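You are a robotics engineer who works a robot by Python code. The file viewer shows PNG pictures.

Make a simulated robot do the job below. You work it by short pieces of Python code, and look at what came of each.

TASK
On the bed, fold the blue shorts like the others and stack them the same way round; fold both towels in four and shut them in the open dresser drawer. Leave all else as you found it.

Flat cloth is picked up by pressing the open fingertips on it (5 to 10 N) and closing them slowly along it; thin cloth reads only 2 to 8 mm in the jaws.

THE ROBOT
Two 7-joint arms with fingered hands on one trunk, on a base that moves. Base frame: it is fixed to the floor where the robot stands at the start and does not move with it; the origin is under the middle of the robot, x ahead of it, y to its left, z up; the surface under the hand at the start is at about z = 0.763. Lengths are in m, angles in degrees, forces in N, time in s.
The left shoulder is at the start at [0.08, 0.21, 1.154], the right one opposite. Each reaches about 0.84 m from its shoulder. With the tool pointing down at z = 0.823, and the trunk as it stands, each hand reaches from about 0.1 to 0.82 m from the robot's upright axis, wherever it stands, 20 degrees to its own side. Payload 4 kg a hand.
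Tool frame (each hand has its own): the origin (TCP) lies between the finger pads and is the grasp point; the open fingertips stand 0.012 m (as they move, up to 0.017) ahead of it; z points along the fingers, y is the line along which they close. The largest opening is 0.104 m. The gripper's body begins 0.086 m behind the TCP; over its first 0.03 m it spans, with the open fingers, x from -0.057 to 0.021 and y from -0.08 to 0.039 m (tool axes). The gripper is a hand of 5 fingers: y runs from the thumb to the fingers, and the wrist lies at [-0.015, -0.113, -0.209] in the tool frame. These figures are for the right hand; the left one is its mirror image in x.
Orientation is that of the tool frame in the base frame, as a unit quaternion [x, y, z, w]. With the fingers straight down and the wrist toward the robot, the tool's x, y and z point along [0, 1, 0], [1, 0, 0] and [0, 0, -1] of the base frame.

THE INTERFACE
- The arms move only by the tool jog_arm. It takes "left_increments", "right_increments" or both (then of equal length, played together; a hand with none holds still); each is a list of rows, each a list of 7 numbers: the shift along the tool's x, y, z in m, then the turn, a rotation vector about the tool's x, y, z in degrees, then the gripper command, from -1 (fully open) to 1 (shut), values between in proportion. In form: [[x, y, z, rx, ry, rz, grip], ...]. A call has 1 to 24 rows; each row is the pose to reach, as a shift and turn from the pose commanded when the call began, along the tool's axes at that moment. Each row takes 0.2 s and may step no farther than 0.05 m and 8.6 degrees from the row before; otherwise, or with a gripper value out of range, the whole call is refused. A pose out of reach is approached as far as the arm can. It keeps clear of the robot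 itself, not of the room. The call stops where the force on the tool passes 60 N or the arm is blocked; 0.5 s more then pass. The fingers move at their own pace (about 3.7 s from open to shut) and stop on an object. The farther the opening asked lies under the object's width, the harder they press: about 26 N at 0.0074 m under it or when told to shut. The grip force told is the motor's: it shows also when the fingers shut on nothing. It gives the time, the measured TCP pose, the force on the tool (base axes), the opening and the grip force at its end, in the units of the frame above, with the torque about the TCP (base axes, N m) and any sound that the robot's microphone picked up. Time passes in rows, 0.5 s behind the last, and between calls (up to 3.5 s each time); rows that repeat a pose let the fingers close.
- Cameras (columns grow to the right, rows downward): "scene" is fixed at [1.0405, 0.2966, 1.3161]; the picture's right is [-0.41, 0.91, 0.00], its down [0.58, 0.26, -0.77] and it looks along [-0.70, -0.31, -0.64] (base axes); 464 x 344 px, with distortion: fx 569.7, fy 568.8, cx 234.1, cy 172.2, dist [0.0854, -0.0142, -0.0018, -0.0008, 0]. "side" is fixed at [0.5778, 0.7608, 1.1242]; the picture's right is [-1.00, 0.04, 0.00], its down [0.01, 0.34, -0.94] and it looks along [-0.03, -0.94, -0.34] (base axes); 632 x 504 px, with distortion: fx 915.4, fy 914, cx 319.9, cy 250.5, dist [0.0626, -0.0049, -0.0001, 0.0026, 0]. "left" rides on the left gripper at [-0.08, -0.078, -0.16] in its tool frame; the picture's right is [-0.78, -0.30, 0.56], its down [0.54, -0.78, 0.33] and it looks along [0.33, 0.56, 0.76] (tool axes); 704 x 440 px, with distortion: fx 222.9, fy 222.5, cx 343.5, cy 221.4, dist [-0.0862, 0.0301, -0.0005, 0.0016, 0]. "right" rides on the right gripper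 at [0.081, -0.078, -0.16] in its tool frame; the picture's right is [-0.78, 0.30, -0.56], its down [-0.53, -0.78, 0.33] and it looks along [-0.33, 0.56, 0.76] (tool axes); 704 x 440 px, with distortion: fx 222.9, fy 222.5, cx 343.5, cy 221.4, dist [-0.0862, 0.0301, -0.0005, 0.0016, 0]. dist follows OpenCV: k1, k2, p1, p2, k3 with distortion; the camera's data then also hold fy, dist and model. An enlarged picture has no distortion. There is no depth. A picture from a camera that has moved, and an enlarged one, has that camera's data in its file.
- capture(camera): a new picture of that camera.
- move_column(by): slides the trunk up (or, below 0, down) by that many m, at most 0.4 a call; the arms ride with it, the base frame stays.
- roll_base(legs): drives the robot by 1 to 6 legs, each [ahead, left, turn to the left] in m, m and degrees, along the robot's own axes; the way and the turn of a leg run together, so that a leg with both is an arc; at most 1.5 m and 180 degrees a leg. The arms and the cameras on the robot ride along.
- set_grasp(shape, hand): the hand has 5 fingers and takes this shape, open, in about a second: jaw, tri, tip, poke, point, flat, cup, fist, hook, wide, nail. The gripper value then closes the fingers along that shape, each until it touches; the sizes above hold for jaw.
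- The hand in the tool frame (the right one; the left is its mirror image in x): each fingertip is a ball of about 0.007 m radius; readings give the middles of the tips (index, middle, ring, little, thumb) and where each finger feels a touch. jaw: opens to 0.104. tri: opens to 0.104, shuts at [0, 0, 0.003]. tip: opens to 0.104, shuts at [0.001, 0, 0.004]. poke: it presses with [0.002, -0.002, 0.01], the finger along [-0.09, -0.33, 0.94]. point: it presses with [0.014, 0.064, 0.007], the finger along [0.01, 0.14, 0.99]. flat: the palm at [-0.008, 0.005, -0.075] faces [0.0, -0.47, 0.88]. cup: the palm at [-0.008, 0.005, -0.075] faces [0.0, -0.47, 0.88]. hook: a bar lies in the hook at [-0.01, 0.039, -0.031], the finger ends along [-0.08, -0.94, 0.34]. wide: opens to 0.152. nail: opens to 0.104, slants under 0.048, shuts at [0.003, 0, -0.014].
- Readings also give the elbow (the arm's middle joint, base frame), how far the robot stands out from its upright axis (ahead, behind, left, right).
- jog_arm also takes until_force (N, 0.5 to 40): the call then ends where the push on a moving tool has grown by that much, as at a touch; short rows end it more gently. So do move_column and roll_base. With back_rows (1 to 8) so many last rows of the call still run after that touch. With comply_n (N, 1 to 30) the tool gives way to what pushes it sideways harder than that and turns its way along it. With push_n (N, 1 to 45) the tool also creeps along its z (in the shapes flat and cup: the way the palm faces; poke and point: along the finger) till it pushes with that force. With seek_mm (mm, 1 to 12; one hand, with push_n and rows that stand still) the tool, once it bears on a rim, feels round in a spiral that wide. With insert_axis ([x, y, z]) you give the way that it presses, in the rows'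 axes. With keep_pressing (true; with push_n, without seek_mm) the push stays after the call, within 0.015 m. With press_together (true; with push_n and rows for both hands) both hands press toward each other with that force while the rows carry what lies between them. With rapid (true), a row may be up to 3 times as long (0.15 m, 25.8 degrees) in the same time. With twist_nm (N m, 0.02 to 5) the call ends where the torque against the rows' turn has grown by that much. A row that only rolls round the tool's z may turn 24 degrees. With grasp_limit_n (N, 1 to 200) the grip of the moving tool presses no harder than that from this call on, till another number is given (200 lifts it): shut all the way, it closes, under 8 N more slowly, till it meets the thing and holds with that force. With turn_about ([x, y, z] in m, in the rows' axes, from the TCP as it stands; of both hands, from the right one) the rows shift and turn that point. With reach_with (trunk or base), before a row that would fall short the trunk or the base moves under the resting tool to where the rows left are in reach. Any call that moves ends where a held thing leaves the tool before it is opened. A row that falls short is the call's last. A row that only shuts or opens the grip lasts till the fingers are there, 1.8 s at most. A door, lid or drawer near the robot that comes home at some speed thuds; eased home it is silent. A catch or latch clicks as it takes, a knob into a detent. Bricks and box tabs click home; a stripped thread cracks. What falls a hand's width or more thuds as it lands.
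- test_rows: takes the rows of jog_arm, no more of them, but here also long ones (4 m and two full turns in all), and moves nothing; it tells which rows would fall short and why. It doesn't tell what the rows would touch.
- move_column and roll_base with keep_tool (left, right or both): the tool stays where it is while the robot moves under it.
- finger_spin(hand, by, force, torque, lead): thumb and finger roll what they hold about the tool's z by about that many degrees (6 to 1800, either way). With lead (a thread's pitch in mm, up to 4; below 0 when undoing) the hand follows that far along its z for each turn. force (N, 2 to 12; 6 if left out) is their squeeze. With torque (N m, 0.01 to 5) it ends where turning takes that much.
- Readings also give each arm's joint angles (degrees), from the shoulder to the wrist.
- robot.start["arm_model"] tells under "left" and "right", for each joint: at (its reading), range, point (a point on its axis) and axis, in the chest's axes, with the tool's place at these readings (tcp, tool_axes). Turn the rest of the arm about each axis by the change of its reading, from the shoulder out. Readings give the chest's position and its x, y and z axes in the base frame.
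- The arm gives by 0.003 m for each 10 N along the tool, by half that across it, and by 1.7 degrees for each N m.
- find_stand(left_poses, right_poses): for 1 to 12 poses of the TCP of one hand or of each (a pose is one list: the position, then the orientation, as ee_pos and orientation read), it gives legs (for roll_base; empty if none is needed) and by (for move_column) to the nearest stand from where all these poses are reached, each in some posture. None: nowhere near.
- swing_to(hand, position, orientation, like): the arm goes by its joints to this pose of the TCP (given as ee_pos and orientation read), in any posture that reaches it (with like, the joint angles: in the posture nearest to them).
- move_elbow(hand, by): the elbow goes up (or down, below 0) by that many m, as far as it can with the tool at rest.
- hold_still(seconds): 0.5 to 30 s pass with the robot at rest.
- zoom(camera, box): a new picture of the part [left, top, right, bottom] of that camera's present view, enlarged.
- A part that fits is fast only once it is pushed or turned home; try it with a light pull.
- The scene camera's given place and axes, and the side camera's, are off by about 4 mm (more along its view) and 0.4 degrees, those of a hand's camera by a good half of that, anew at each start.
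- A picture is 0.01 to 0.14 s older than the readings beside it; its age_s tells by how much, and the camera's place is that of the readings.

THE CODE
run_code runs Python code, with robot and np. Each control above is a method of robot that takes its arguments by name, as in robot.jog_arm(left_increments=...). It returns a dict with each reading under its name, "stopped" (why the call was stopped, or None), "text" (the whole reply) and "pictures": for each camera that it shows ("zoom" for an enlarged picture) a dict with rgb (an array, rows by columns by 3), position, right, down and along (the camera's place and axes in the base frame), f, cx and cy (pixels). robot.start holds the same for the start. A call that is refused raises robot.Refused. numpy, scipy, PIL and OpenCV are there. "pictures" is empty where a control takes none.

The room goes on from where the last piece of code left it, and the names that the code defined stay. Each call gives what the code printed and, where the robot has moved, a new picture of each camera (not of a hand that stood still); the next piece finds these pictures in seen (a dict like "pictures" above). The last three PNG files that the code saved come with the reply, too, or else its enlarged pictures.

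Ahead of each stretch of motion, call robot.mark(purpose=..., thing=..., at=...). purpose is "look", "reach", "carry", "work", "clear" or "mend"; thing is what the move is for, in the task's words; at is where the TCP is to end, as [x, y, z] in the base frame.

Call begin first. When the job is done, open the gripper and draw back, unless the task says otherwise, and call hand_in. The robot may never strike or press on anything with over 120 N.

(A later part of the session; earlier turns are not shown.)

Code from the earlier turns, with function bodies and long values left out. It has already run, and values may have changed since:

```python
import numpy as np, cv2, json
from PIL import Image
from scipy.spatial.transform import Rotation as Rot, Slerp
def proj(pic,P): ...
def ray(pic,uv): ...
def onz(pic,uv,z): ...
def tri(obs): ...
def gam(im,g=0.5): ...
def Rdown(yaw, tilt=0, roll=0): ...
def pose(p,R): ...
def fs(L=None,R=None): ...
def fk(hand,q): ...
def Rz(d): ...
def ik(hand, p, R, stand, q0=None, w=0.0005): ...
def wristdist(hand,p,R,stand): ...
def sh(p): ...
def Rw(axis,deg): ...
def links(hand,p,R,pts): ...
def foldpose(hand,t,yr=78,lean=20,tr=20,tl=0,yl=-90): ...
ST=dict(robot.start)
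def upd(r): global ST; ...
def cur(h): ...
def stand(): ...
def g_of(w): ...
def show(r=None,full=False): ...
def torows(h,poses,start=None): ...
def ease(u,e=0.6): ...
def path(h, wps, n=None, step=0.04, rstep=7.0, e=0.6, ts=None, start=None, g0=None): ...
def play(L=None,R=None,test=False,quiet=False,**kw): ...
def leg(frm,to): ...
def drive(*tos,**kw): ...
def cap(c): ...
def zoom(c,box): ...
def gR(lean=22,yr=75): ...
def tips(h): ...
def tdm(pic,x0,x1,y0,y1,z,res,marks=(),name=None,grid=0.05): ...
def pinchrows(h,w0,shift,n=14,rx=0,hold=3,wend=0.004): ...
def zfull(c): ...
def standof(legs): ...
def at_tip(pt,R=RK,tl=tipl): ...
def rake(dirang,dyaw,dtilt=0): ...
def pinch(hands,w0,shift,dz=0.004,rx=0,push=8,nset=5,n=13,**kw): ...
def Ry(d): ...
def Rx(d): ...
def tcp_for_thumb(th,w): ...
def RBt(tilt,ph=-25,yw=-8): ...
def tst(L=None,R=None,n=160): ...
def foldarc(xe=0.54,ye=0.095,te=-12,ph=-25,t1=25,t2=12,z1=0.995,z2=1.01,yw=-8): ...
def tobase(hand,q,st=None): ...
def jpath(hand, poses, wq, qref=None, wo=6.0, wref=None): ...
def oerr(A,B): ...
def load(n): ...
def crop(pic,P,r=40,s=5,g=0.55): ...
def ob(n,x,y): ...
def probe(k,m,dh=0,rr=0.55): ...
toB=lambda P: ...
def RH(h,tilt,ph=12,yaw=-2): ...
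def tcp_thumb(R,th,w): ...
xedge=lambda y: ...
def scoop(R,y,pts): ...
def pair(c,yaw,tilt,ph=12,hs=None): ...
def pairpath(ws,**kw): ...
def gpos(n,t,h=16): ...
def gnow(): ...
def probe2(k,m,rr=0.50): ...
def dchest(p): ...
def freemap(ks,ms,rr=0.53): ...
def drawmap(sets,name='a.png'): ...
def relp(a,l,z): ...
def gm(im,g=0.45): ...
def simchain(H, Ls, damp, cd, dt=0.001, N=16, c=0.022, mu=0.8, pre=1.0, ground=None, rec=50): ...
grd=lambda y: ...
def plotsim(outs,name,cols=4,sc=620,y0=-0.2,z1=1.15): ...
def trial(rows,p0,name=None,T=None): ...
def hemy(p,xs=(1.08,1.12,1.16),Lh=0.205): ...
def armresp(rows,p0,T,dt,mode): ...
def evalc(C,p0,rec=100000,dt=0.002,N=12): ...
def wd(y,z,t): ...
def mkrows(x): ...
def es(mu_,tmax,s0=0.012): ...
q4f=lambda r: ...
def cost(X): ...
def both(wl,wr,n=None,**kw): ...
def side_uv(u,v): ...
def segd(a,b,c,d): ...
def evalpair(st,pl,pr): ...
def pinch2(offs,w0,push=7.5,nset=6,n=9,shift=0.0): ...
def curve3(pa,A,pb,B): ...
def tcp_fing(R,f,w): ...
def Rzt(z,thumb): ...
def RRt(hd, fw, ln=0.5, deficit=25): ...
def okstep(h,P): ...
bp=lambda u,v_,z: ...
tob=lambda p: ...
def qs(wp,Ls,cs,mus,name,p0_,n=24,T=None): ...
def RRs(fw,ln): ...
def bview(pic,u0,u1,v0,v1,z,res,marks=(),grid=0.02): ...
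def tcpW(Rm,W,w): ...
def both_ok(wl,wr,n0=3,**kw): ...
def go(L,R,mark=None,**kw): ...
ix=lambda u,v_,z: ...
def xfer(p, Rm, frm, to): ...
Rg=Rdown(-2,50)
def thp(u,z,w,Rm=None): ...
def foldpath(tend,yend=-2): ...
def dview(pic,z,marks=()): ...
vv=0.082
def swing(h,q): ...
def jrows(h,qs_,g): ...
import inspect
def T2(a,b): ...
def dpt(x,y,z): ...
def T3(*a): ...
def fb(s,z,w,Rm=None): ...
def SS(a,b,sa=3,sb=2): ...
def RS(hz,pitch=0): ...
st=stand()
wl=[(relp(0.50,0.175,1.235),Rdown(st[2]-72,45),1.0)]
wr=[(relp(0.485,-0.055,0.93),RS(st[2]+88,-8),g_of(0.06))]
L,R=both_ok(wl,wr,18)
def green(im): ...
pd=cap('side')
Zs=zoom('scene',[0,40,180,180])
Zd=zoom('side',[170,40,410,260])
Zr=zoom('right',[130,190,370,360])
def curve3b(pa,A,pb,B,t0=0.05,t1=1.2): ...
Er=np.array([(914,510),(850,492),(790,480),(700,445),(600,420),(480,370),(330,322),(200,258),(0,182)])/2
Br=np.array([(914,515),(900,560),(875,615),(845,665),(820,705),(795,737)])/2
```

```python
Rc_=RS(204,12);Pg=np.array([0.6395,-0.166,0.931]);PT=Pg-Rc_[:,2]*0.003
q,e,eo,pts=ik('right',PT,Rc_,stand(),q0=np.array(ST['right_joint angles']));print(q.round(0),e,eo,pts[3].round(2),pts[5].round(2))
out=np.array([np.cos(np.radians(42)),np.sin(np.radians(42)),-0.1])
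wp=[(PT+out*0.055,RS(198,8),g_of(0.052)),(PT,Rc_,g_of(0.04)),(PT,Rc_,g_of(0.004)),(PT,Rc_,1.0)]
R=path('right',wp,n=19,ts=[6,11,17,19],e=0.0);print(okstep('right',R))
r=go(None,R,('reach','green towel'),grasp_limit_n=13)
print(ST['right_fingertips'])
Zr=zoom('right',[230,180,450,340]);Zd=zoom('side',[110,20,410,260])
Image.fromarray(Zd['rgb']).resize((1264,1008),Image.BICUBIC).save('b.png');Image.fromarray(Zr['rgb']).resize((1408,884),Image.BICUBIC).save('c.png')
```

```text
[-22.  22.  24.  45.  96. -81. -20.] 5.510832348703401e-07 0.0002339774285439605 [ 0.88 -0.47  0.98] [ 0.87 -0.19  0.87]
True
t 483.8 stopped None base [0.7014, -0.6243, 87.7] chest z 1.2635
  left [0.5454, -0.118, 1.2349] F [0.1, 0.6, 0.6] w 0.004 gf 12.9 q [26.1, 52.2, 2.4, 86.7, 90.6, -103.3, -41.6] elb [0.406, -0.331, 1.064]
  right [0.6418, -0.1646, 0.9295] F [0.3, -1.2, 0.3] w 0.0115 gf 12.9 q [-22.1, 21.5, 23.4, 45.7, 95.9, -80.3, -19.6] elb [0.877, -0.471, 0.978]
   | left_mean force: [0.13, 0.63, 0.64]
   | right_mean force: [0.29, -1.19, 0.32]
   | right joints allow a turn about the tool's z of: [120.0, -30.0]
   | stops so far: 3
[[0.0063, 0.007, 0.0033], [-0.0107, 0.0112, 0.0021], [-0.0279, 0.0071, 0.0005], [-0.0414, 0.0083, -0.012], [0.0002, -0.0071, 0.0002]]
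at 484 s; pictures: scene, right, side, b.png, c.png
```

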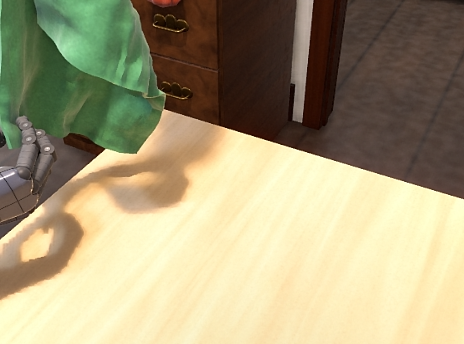

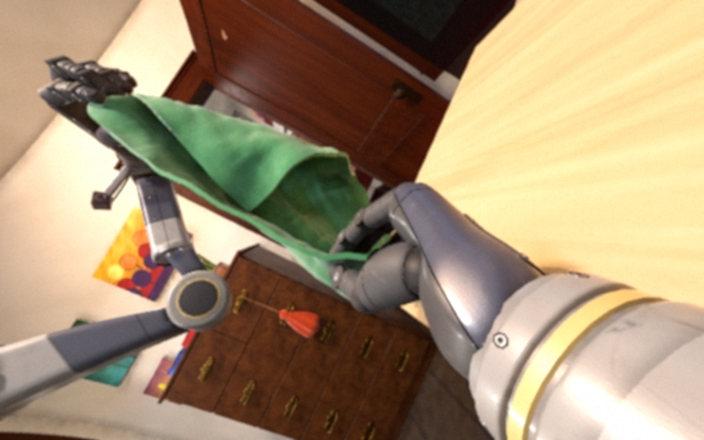

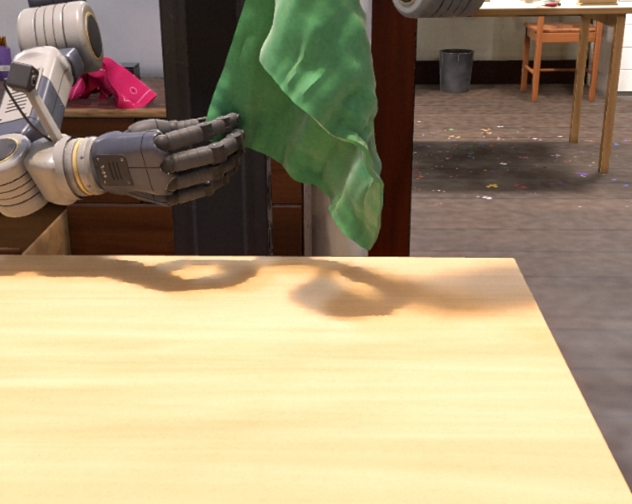

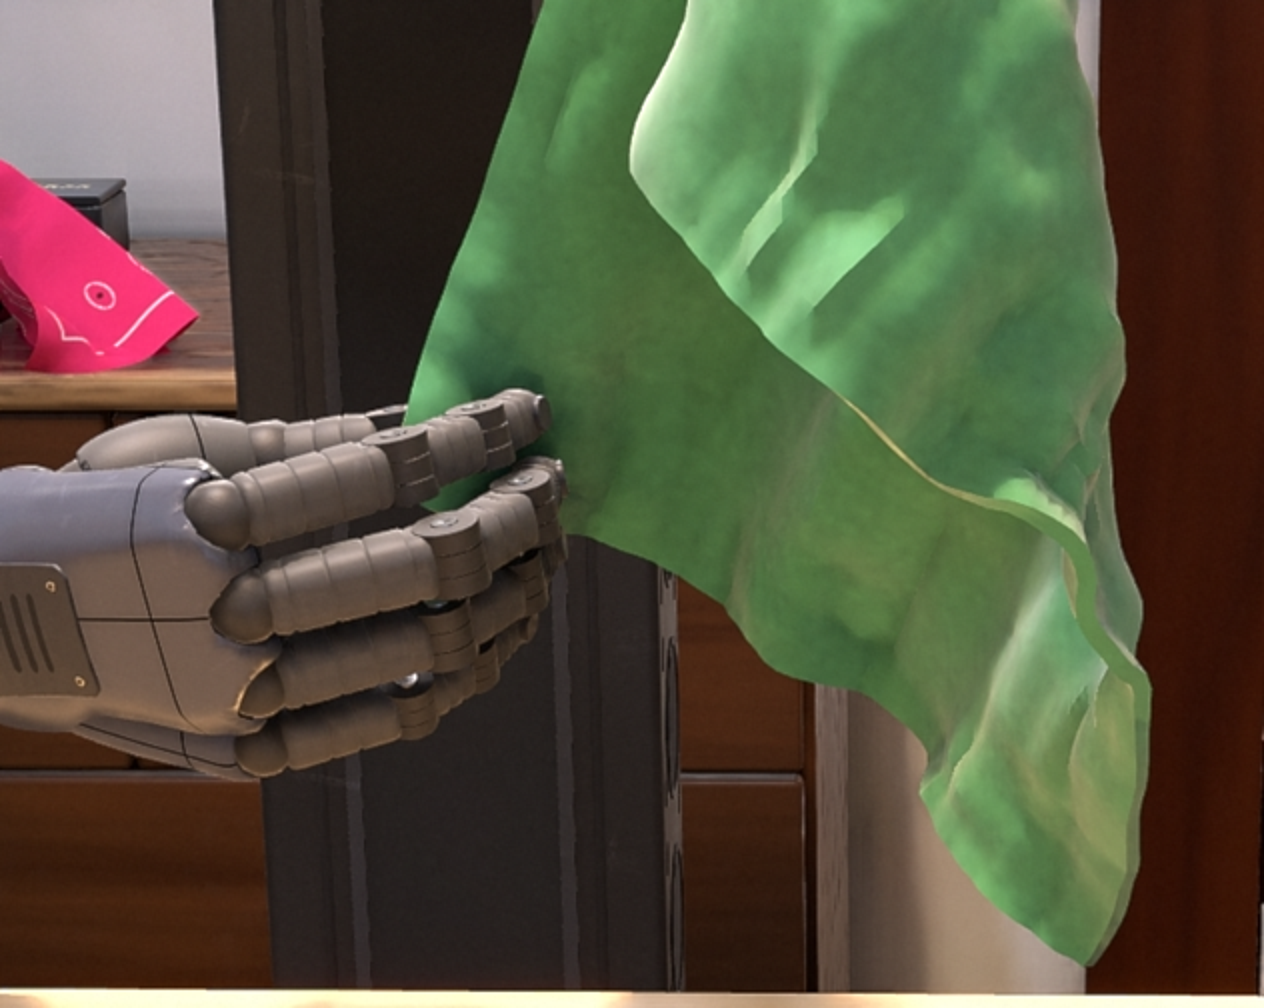

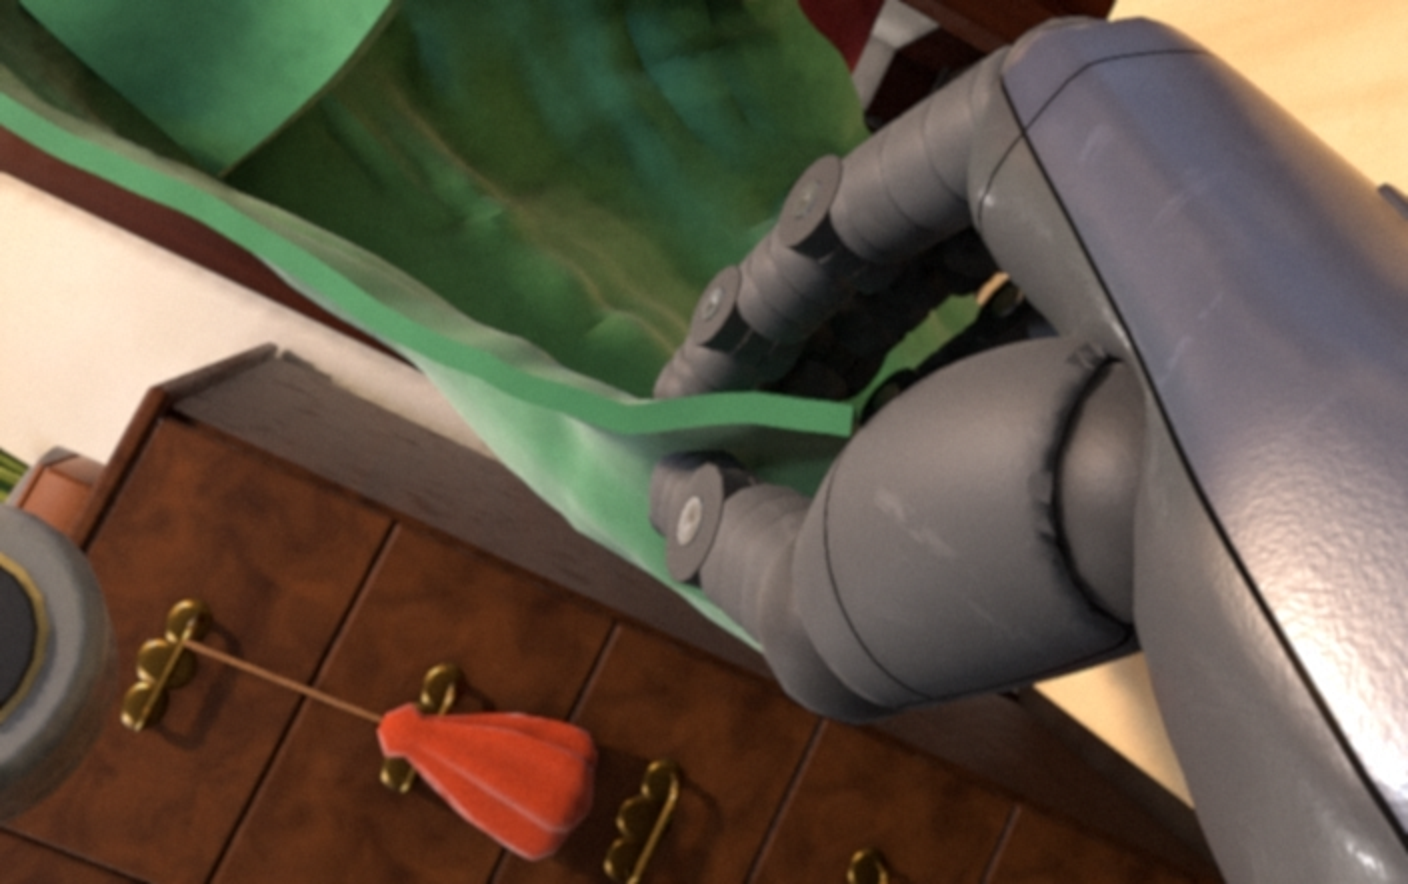

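```python
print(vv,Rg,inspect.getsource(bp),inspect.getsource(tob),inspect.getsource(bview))
def RC(h,rho,tilt,yaw=0,hd=None):
    hd=stand()[2] if hd is None else hd
    return Rz(hd+yaw)@Rx(-rho if h=='left' else rho)@Rdown(0,tilt)
def rel(p): s=stand();return Rz(-s[2])@(np.array(p)-[s[0],s[1],0])
print(rel(cur('left')[0]),rel(cur('right')[0]))
RL1,RR1=RC('left',30,25),RC('right',22,25)
sl=Slerp([0,1],Rot.from_matrix([cur('left')[1],RL1]));sr=Slerp([0,1],Rot.from_matrix([cur('right')[1],RR1]))
wl=[];wr=[];fr=[0.33,0.68,1.0]
for f,th,zl,ll,ar in zip(fr,(43,68,90),(1.226,1.16,1.065),(0.165,0.15,0.14),(0.475,0.49,0.50)):
    t=np.radians(th);S=0.305
    wl.append((relp(0.50,ll,zl),sl(f).as_matrix(),1.0));wr.append((relp(ar,ll-S*np.sin(t),zl-S*np.cos(t)),sr(f).as_matrix(),1.0))
L,R=both_ok(wl,wr,20,ts=fr);print(len(L))
print(np.round([np.linalg.norm(a[0]-b[0]) for a,b in zip(L,R)],3))
print(tst(L,R,300))
for h,P in (('left',L),('right',R)):
    o,Q=jpath(h,P,[.005]*7);print(Q.round(0)[::3],Q[-1].round(0))
```

```text
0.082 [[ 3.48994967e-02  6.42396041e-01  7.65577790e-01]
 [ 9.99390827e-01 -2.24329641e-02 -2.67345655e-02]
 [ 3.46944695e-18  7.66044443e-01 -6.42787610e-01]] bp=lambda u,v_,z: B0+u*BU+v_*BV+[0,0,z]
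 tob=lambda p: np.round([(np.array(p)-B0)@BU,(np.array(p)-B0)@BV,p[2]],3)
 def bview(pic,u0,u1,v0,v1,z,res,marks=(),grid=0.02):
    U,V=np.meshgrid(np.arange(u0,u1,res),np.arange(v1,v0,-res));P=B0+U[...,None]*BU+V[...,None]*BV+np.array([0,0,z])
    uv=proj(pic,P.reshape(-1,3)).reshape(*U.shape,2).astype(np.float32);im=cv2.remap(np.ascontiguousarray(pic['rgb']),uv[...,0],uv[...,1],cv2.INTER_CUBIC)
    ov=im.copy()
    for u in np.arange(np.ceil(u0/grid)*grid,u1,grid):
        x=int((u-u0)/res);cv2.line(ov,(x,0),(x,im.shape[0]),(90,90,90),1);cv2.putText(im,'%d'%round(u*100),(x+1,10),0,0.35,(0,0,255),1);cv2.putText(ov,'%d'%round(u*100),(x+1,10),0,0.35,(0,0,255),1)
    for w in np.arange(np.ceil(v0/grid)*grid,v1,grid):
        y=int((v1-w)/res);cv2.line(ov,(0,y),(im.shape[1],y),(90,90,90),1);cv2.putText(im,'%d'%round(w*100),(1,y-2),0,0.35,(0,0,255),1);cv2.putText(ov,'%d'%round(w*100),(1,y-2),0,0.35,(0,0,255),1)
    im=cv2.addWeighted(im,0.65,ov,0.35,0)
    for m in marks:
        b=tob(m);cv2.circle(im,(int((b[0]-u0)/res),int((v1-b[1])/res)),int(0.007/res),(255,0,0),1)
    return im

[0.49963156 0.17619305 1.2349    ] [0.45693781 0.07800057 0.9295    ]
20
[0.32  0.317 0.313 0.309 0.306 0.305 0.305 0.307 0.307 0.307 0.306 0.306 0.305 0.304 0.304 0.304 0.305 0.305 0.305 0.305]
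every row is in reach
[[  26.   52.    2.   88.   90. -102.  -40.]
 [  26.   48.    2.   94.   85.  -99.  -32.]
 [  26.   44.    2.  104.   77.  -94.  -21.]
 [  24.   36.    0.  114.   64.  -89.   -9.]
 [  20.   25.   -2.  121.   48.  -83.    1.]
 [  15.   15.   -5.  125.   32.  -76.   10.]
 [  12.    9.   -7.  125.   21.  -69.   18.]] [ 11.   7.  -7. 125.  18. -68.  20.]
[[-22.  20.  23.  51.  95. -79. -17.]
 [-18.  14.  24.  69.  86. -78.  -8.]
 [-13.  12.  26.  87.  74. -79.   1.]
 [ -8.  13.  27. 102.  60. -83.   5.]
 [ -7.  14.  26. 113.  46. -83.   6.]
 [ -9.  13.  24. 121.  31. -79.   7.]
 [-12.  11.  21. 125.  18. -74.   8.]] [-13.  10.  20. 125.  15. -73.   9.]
at 484 s; pictures: scene, side
```

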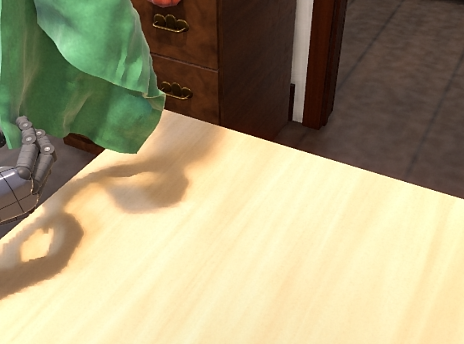

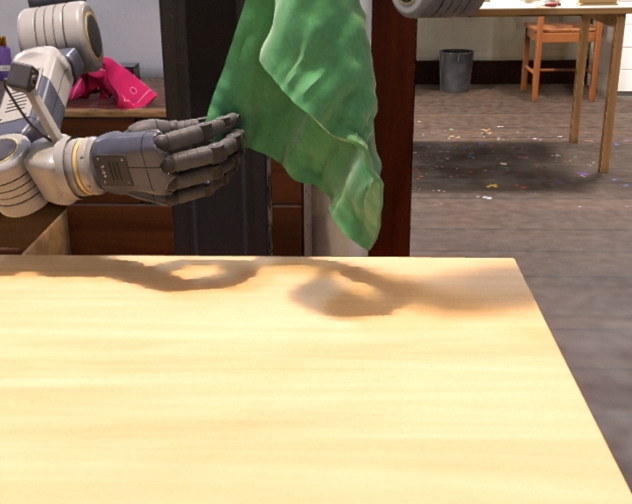

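```python
wl=[];wr=[]
for f,th,zl,ll,al,ar in zip(fr,(43,68,90),(1.226,1.16,1.065),(0.165,0.15,0.14),(0.495,0.485,0.48),(0.468,0.476,0.48)):
    t=np.radians(th);S=0.305
    wl.append((relp(al,ll,zl),sl(f).as_matrix(),1.0));wr.append((relp(ar,ll-S*np.sin(t),zl-S*np.cos(t)),sr(f).as_matrix(),1.0))
L,R=both_ok(wl,wr,22,ts=fr)
r=go(L,R,('work','green towel'))
print(ST['left_fingertips'],ST['right_fingertips'])
```

```text
t 489.5 stopped None base [0.7014, -0.6243, 87.7] chest z 1.2635
  left [0.5812, -0.139, 1.0654] F [0.7, -1.4, 0.5] w 0.0038 gf 12.8 q [11.8, 4.1, -7.8, 128.5, 18.8, -68.4, 18.7] elb [0.493, -0.536, 0.963]
  right [0.8857, -0.1505, 1.0647] F [1.2, 0.4, -0.4] w 0.005 gf 13.0 q [-11.8, 6.9, 18.5, 128.7, 16.1, -73.2, 9.7] elb [0.906, -0.54, 0.964]
   | left joints allow a turn about the tool's z of: [230.0, -60.0]
   | right joints allow a turn about the tool's z of: [230.0, -230.0]
   | stops so far: 3
[[-0.0059, 0.0104, 0.0051], [0.0112, 0.0091, 0.0024], [0.0272, 0.0046, 0.0007], [0.0415, 0.0061, -0.0115], [0.0001, -0.0034, 0.0013]] [[0.0064, 0.0088, 0.0047], [-0.0111, 0.0102, 0.0041], [-0.0279, 0.0028, -0.0002], [-0.0419, 0.0048, -0.0118], [0.0012, -0.006, 0.0013]]
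at 490 s; pictures: scene, right, left, side
```

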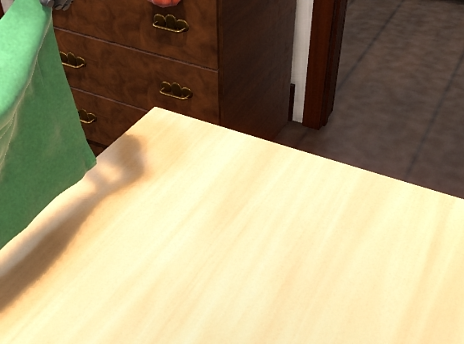

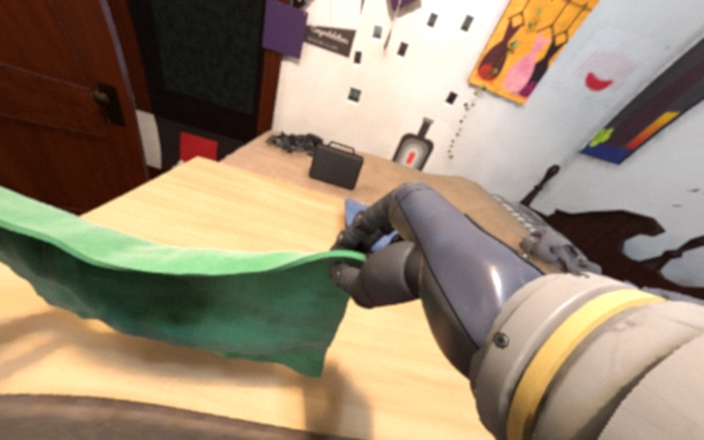

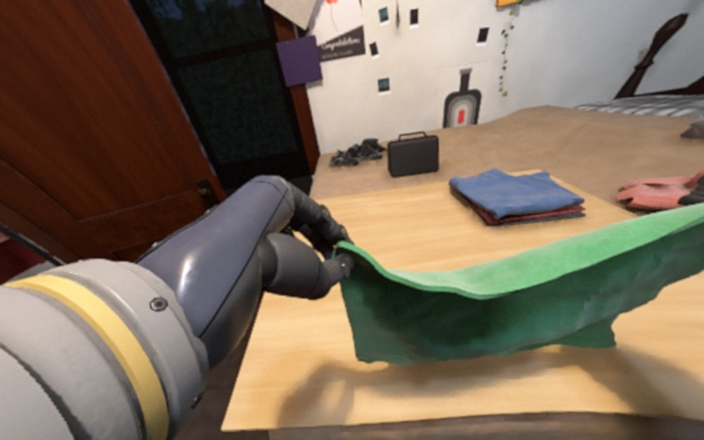

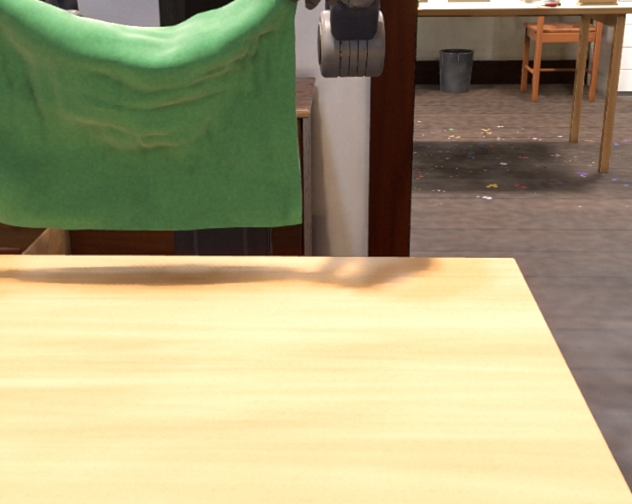

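```python
ps=cap('scene');pd=cap('side');pl=cap('left');pr=cap('right')
Zl=zoom('left',[300,215,660,420]);Zr=zoom('right',[20,200,400,420]);Zd=zoom('side',[0,0,340,270])
Image.fromarray(Zd['rgb']).resize((1264,1008),Image.BICUBIC).save('a.png');Image.fromarray(gm(Zl['rgb'],.7)).resize((1408,884),Image.BICUBIC).save('b.png');Image.fromarray(gm(Zr['rgb'],.7)).resize((1408,884),Image.BICUBIC).save('c.png')
```

```text
at 490 s; pictures: a.png, b.png, c.png
```

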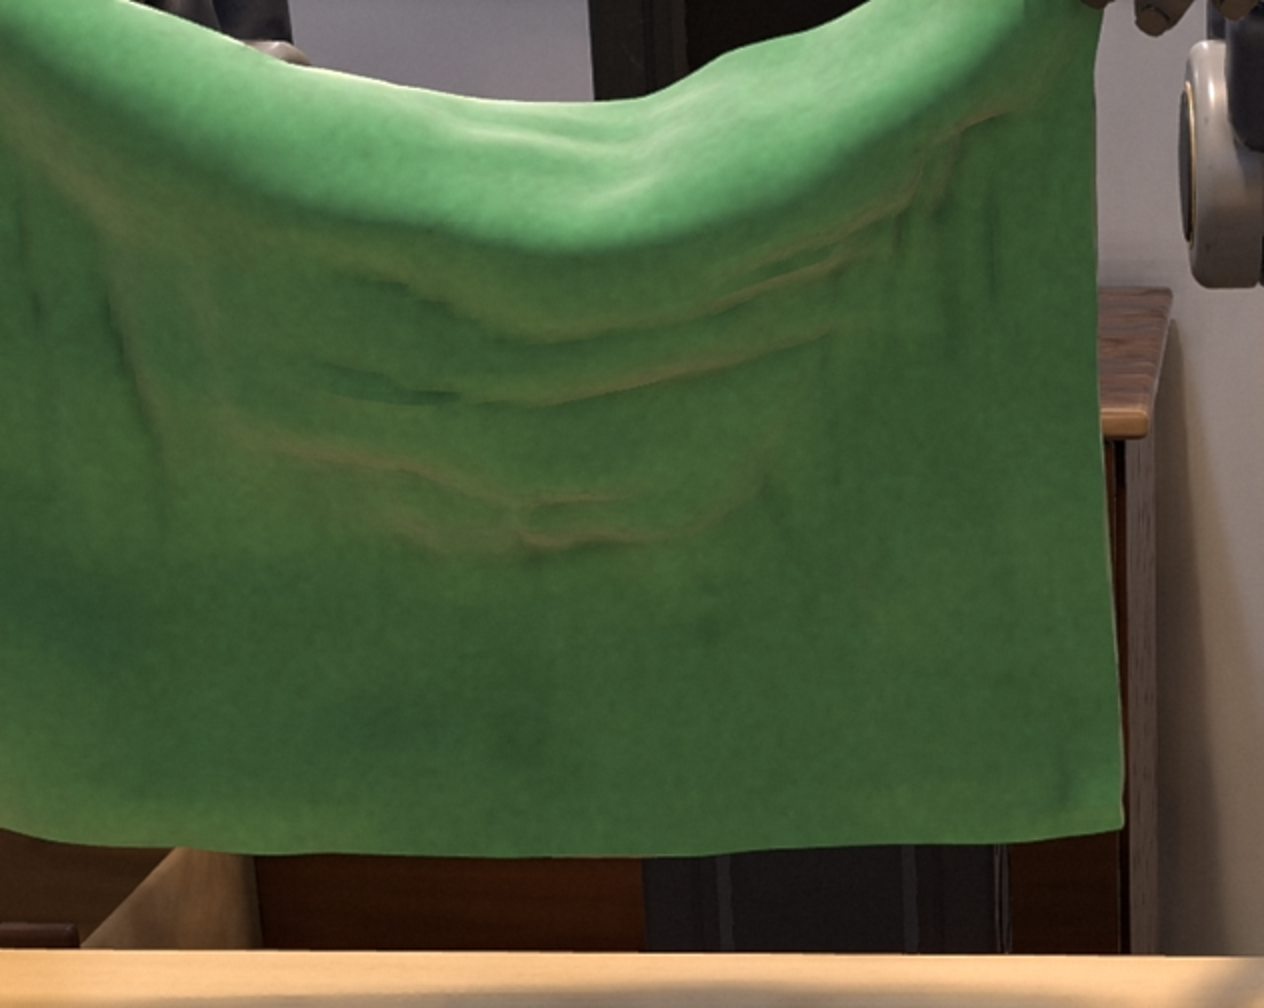

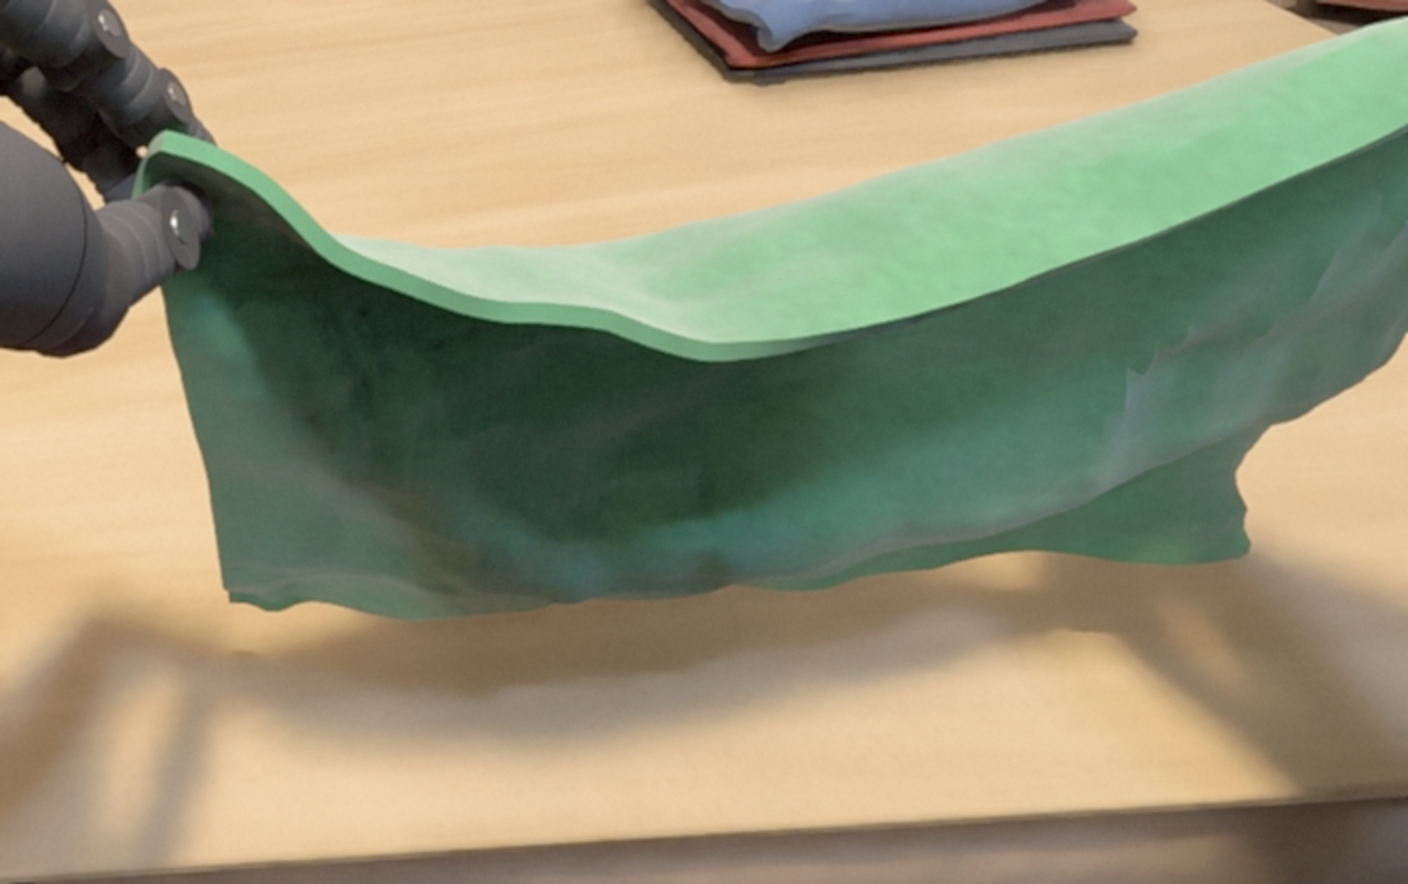

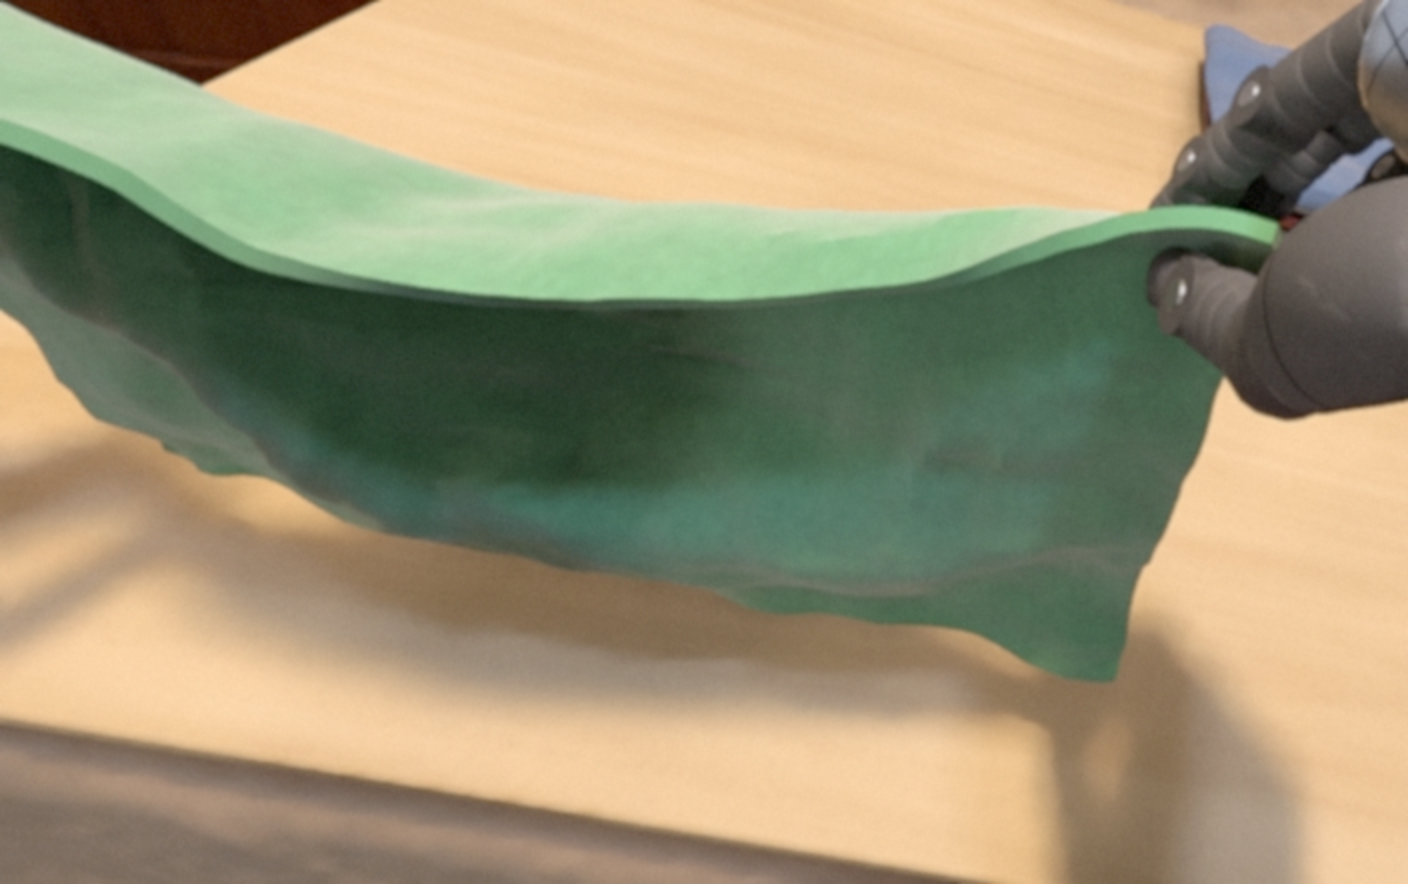

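```python
A_=T3((Zd,(1122,828),2),(Zl,(230,602),2));print('A',A_,T3((Zd,(1122,828),2),(Zr,(160,445),2)))
D_=T3((Zl,(1250,548),2),(Zr,(1115,681),2));print('D',D_)
print(tob(A_[0]),tob(D_[0]),tob(cur('left')[0]),tob(cur('right')[0]))
cb=curve3b(Zr,np.array([(220,473),(350,522),(550,568),(750,608),(950,630),(1050,672)])/2,Zd,np.array([(0,828),(60,843),(250,853),(600,857),(900,845),(1030,841),(1122,828)])/2,0.2,0.6);print([tob(c[:3]).tolist() for c in cb],cb[:,3])
print('sag',T3((Zl,(715,352),2),(Zr,(270,265),2)))
# corner tips in the hands, assuming the cloth lies in the tool's x-z plane
for h,Z,uv in (('left',Zl,(160,140)),('right',Zr,(1285,238))):
    p,Rm=cur(h);d=Rm.T@ray(Z,np.array(uv)/2)[0];o=Rm.T@(Z['position']-p);print(h,(o+d*(0.002-o[1])/d[1]).round(3))
```

```text
A (array([ 0.564, -0.125,  0.836]), array([0.0005, 0.0005])) (array([ 0.566, -0.124,  0.835]), array([0.0011, 0.0011]))
D (array([ 0.925, -0.16 ,  0.836]), array([0.0018, 0.0018]))
[0.228 0.063 0.836] [0.59  0.05  0.836] [0.246 0.05  1.065] [0.55  0.057 1.065]
[[0.253, 0.061, 0.831], [0.3, 0.055, 0.827], [0.37, 0.054, 0.823], [0.445, 0.054, 0.823], [0.521, 0.058, 0.827], [0.564, 0.049, 0.831]] [ 0.326  1.222  0.916  1.049  0.424 39.623]
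sag (array([ 0.694, -0.167,  1.019]), array([0.0013, 0.0013]))
left [-0.013  0.002 -0.031]
right [-0.01   0.002 -0.026]
at 490 s; pictures: none, as the robot has not moved
```

```python
robot.mark(purpose='carry',thing='green towel',at=[float(x) for x in bp(-0.012,0.04,1.065)])
r=drive((0.443,-0.622,86.5))
print(tob(cur('left')[0]),tob(cur('right')[0]))
```

```text
t 492.8 stopped None base [0.4473, -0.618, 86.0] chest z 1.2635
  left [0.3373, -0.1313, 1.0654] F [-0.1, -0.6, -0.2] w 0.0038 gf 12.9 q [11.9, 4.1, -7.7, 128.5, 19.0, -68.5, 18.6] elb [0.239, -0.526, 0.963]
  right [0.6415, -0.1517, 1.0645] F [0.3, -0.9, 0.2] w 0.005 gf 13.4 q [-11.9, 6.8, 18.4, 128.7, 16.0, -73.0, 9.8] elb [0.653, -0.542, 0.963]
   | stops so far: 3
[0.002 0.043 1.065] [0.307 0.041 1.064]
at 493 s; pictures: scene, right, left, side
```

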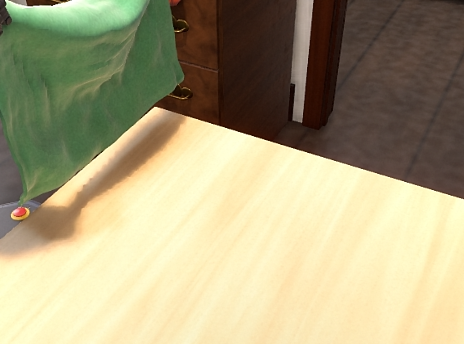

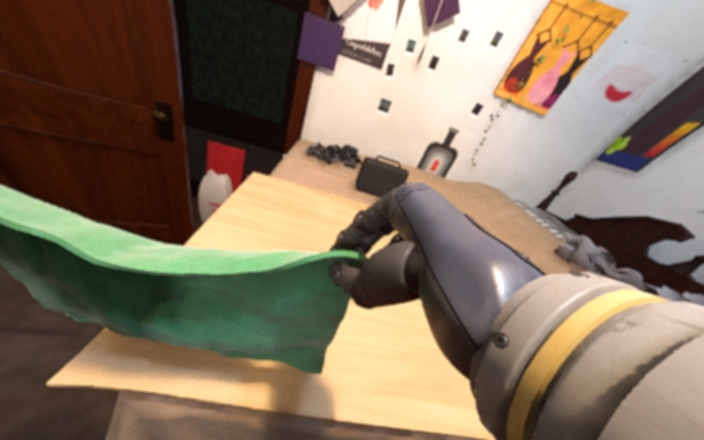

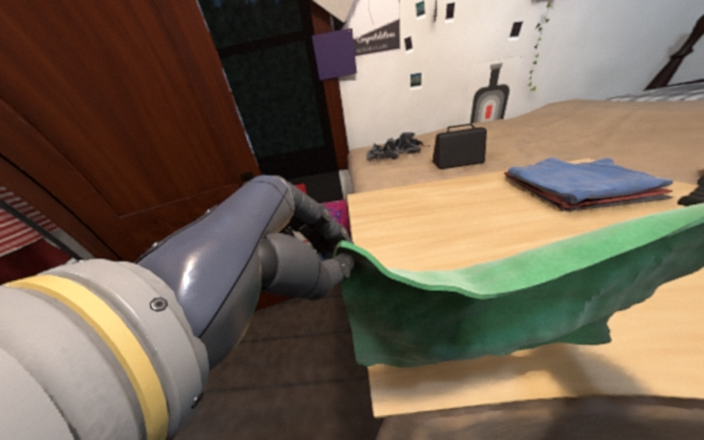

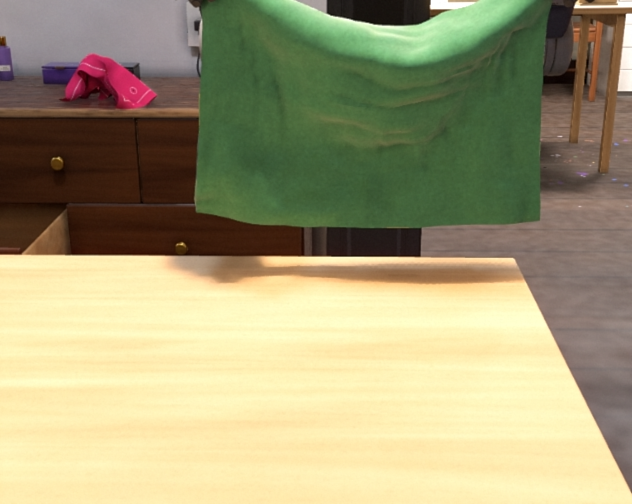

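```python
ps=cap('scene');pd=cap('side');pl=cap('left');pr=cap('right')
print('corner',tob(onz(pd,[(514,258)],0.775)[0]),tob(onz(pl,[(374,417)],0.775)[0]),tob(onz(pr,[(47,386)],0.775)[0]))
print('A',tob(tri([(pd,(540,221)),(pl,(358,360))])[0]),'D',tob(tri([(pd,(195,211)),(pr,(322,375))])[0]))
HB=86.5
def RN(h,al,rho,be): return Rz(HB)@Ry(-al)@Rx(-rho if h=='left' else rho)@Rdown(0,be)
UL,UR=-0.014,0.302
prof=[(0.025,1.03,0,24),(0.04,1.0,0,20),(0.10,0.945,-5,20),(0.158,0.892,-5,18),(0.145,0.884,8,12),(0.10,0.872,30,0)]
wl=[(bp(UL,v,z),RN('left',al,30,be),1.0) for v,z,al,be in prof];wr=[(bp(UR,v,z),RN('right',al,22,be),1.0) for v,z,al,be in prof]
ts=[3,5.5,10,14.5,17,21]
L,R=both_ok(wl,wr,23,ts=ts);print(len(L),tst(L,R,300))
for h,P in (('left',L),('right',R)):
    o,Q=jpath(h,P,[.005]*7);print(Q.round(0)[::4],Q[-1].round(0))
print([tob(p[0]).tolist() for p in L])
```

```text
corner [-0.001 -0.002  0.775] [-0.003 -0.     0.775] [ 0.009 -0.001  0.775]
A [-0.013  0.059  0.837] D [0.345 0.034 0.838]
23 every row is in reach
[[ 12.   2.  -7. 129.  20. -68.  17.]
 [ 15.  -5.  -5. 128.  25. -63.  10.]
 [ 14.   1.  -5. 114.  26. -62.   8.]
 [ 12.  13.  -6.  92.  27. -54.   6.]
 [ 14.  11.  -7.  85.  39. -43. -10.]
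 [ 17.   2.  -5.  87.  59. -39. -37.]] [ 18.  -1.  -5.  87.  66. -39. -47.]
[[-12.   5.  18. 129.  16. -72.  10.]
 [-13.  -2.  18. 128.  18. -65.  10.]
 [-12.   4.  18. 115.  18. -64.   6.]
 [-11.  15.  18.  92.  18. -57.   0.]
 [-10.  12.  18.  86.  28. -45. -11.]
 [ -9.   2.  17.  90.  46. -35. -30.]] [ -9.  -2.  17.  91.  54. -33. -38.]
[[-0.002, 0.038, 1.06], [-0.006, 0.033, 1.054], [-0.01, 0.029, 1.046], [-0.013, 0.026, 1.037], [-0.014, 0.025, 1.027], [-0.014, 0.03, 1.016], [-0.014, 0.038, 1.003], [-0.014, 0.048, 0.99], [-0.014, 0.063, 0.976], [-0.014, 0.081, 0.961], [-0.014, 0.099, 0.946], [-0.014, 0.117, 0.93], [-0.014, 0.138, 0.913], [-0.014, 0.153, 0.899], [-0.014, 0.158, 0.891], [-0.014, 0.153, 0.887], [-0.014, 0.146, 0.885], [-0.014, 0.139, 0.882], [-0.014, 0.131, 0.879], [-0.014, 0.122, 0.877], [-0.014, 0.114, 0.875], [-0.014, 0.106, 0.873], [-0.014, 0.1, 0.872]]
at 496 s; pictures: scene, side
```

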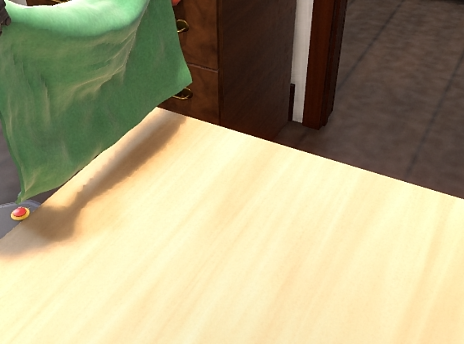

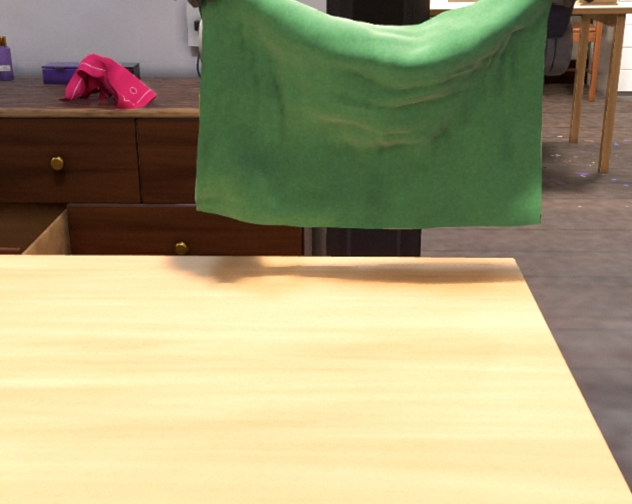

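```python
r=go(L,R,('work','green towel',bp(UL,0.06,0.80)))
print(ST['left_fingertips'],ST['right_fingertips'])
ps=cap('scene');pd=cap('side');pl=cap('left');pr=cap('right')
Image.fromarray(gm(pl['rgb'],.7)).resize((1408,880),Image.BICUBIC).save('b.png');Image.fromarray(gm(pr['rgb'],.7)).resize((1408,880),Image.BICUBIC).save('c.png')
Zs=zoom('scene',[0,20,320,280]);Image.fromarray(Zs['rgb']).resize((1392,1032),Image.BICUBIC).save('a.png')
```

```text
t 500.8 stopped None base [0.4473, -0.618, 86.0] chest z 1.2635
  left [0.3256, -0.0731, 0.8722] F [0.1, -1.3, -0.2] w 0.0038 gf 12.6 q [18.0, -0.6, -4.7, 87.5, 65.8, -39.1, -45.9] elb [0.246, -0.55, 0.964]
  right [0.6417, -0.0917, 0.8714] F [-0.1, -0.4, 0.7] w 0.005 gf 12.6 q [-7.9, -1.5, 16.2, 90.4, 53.9, -32.7, -38.6] elb [0.657, -0.585, 0.964]
   | left joints allow a turn about the tool's z of: [160.0, -10.0]
   | right joints allow a turn about the tool's z of: [0.0, -200.0]
   | stops so far: 3
[[-0.0059, 0.0104, 0.0051], [0.0112, 0.0091, 0.0024], [0.0272, 0.0046, 0.0007], [0.0415, 0.0061, -0.0115], [0.0001, -0.0034, 0.0013]] [[0.0064, 0.0088, 0.0047], [-0.0111, 0.0102, 0.0041], [-0.0279, 0.0028, -0.0002], [-0.0419, 0.0048, -0.0118], [0.0006, -0.0064, 0.0003]]
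at 501 s; pictures: scene, right, left, side, b.png, c.png, a.png
```

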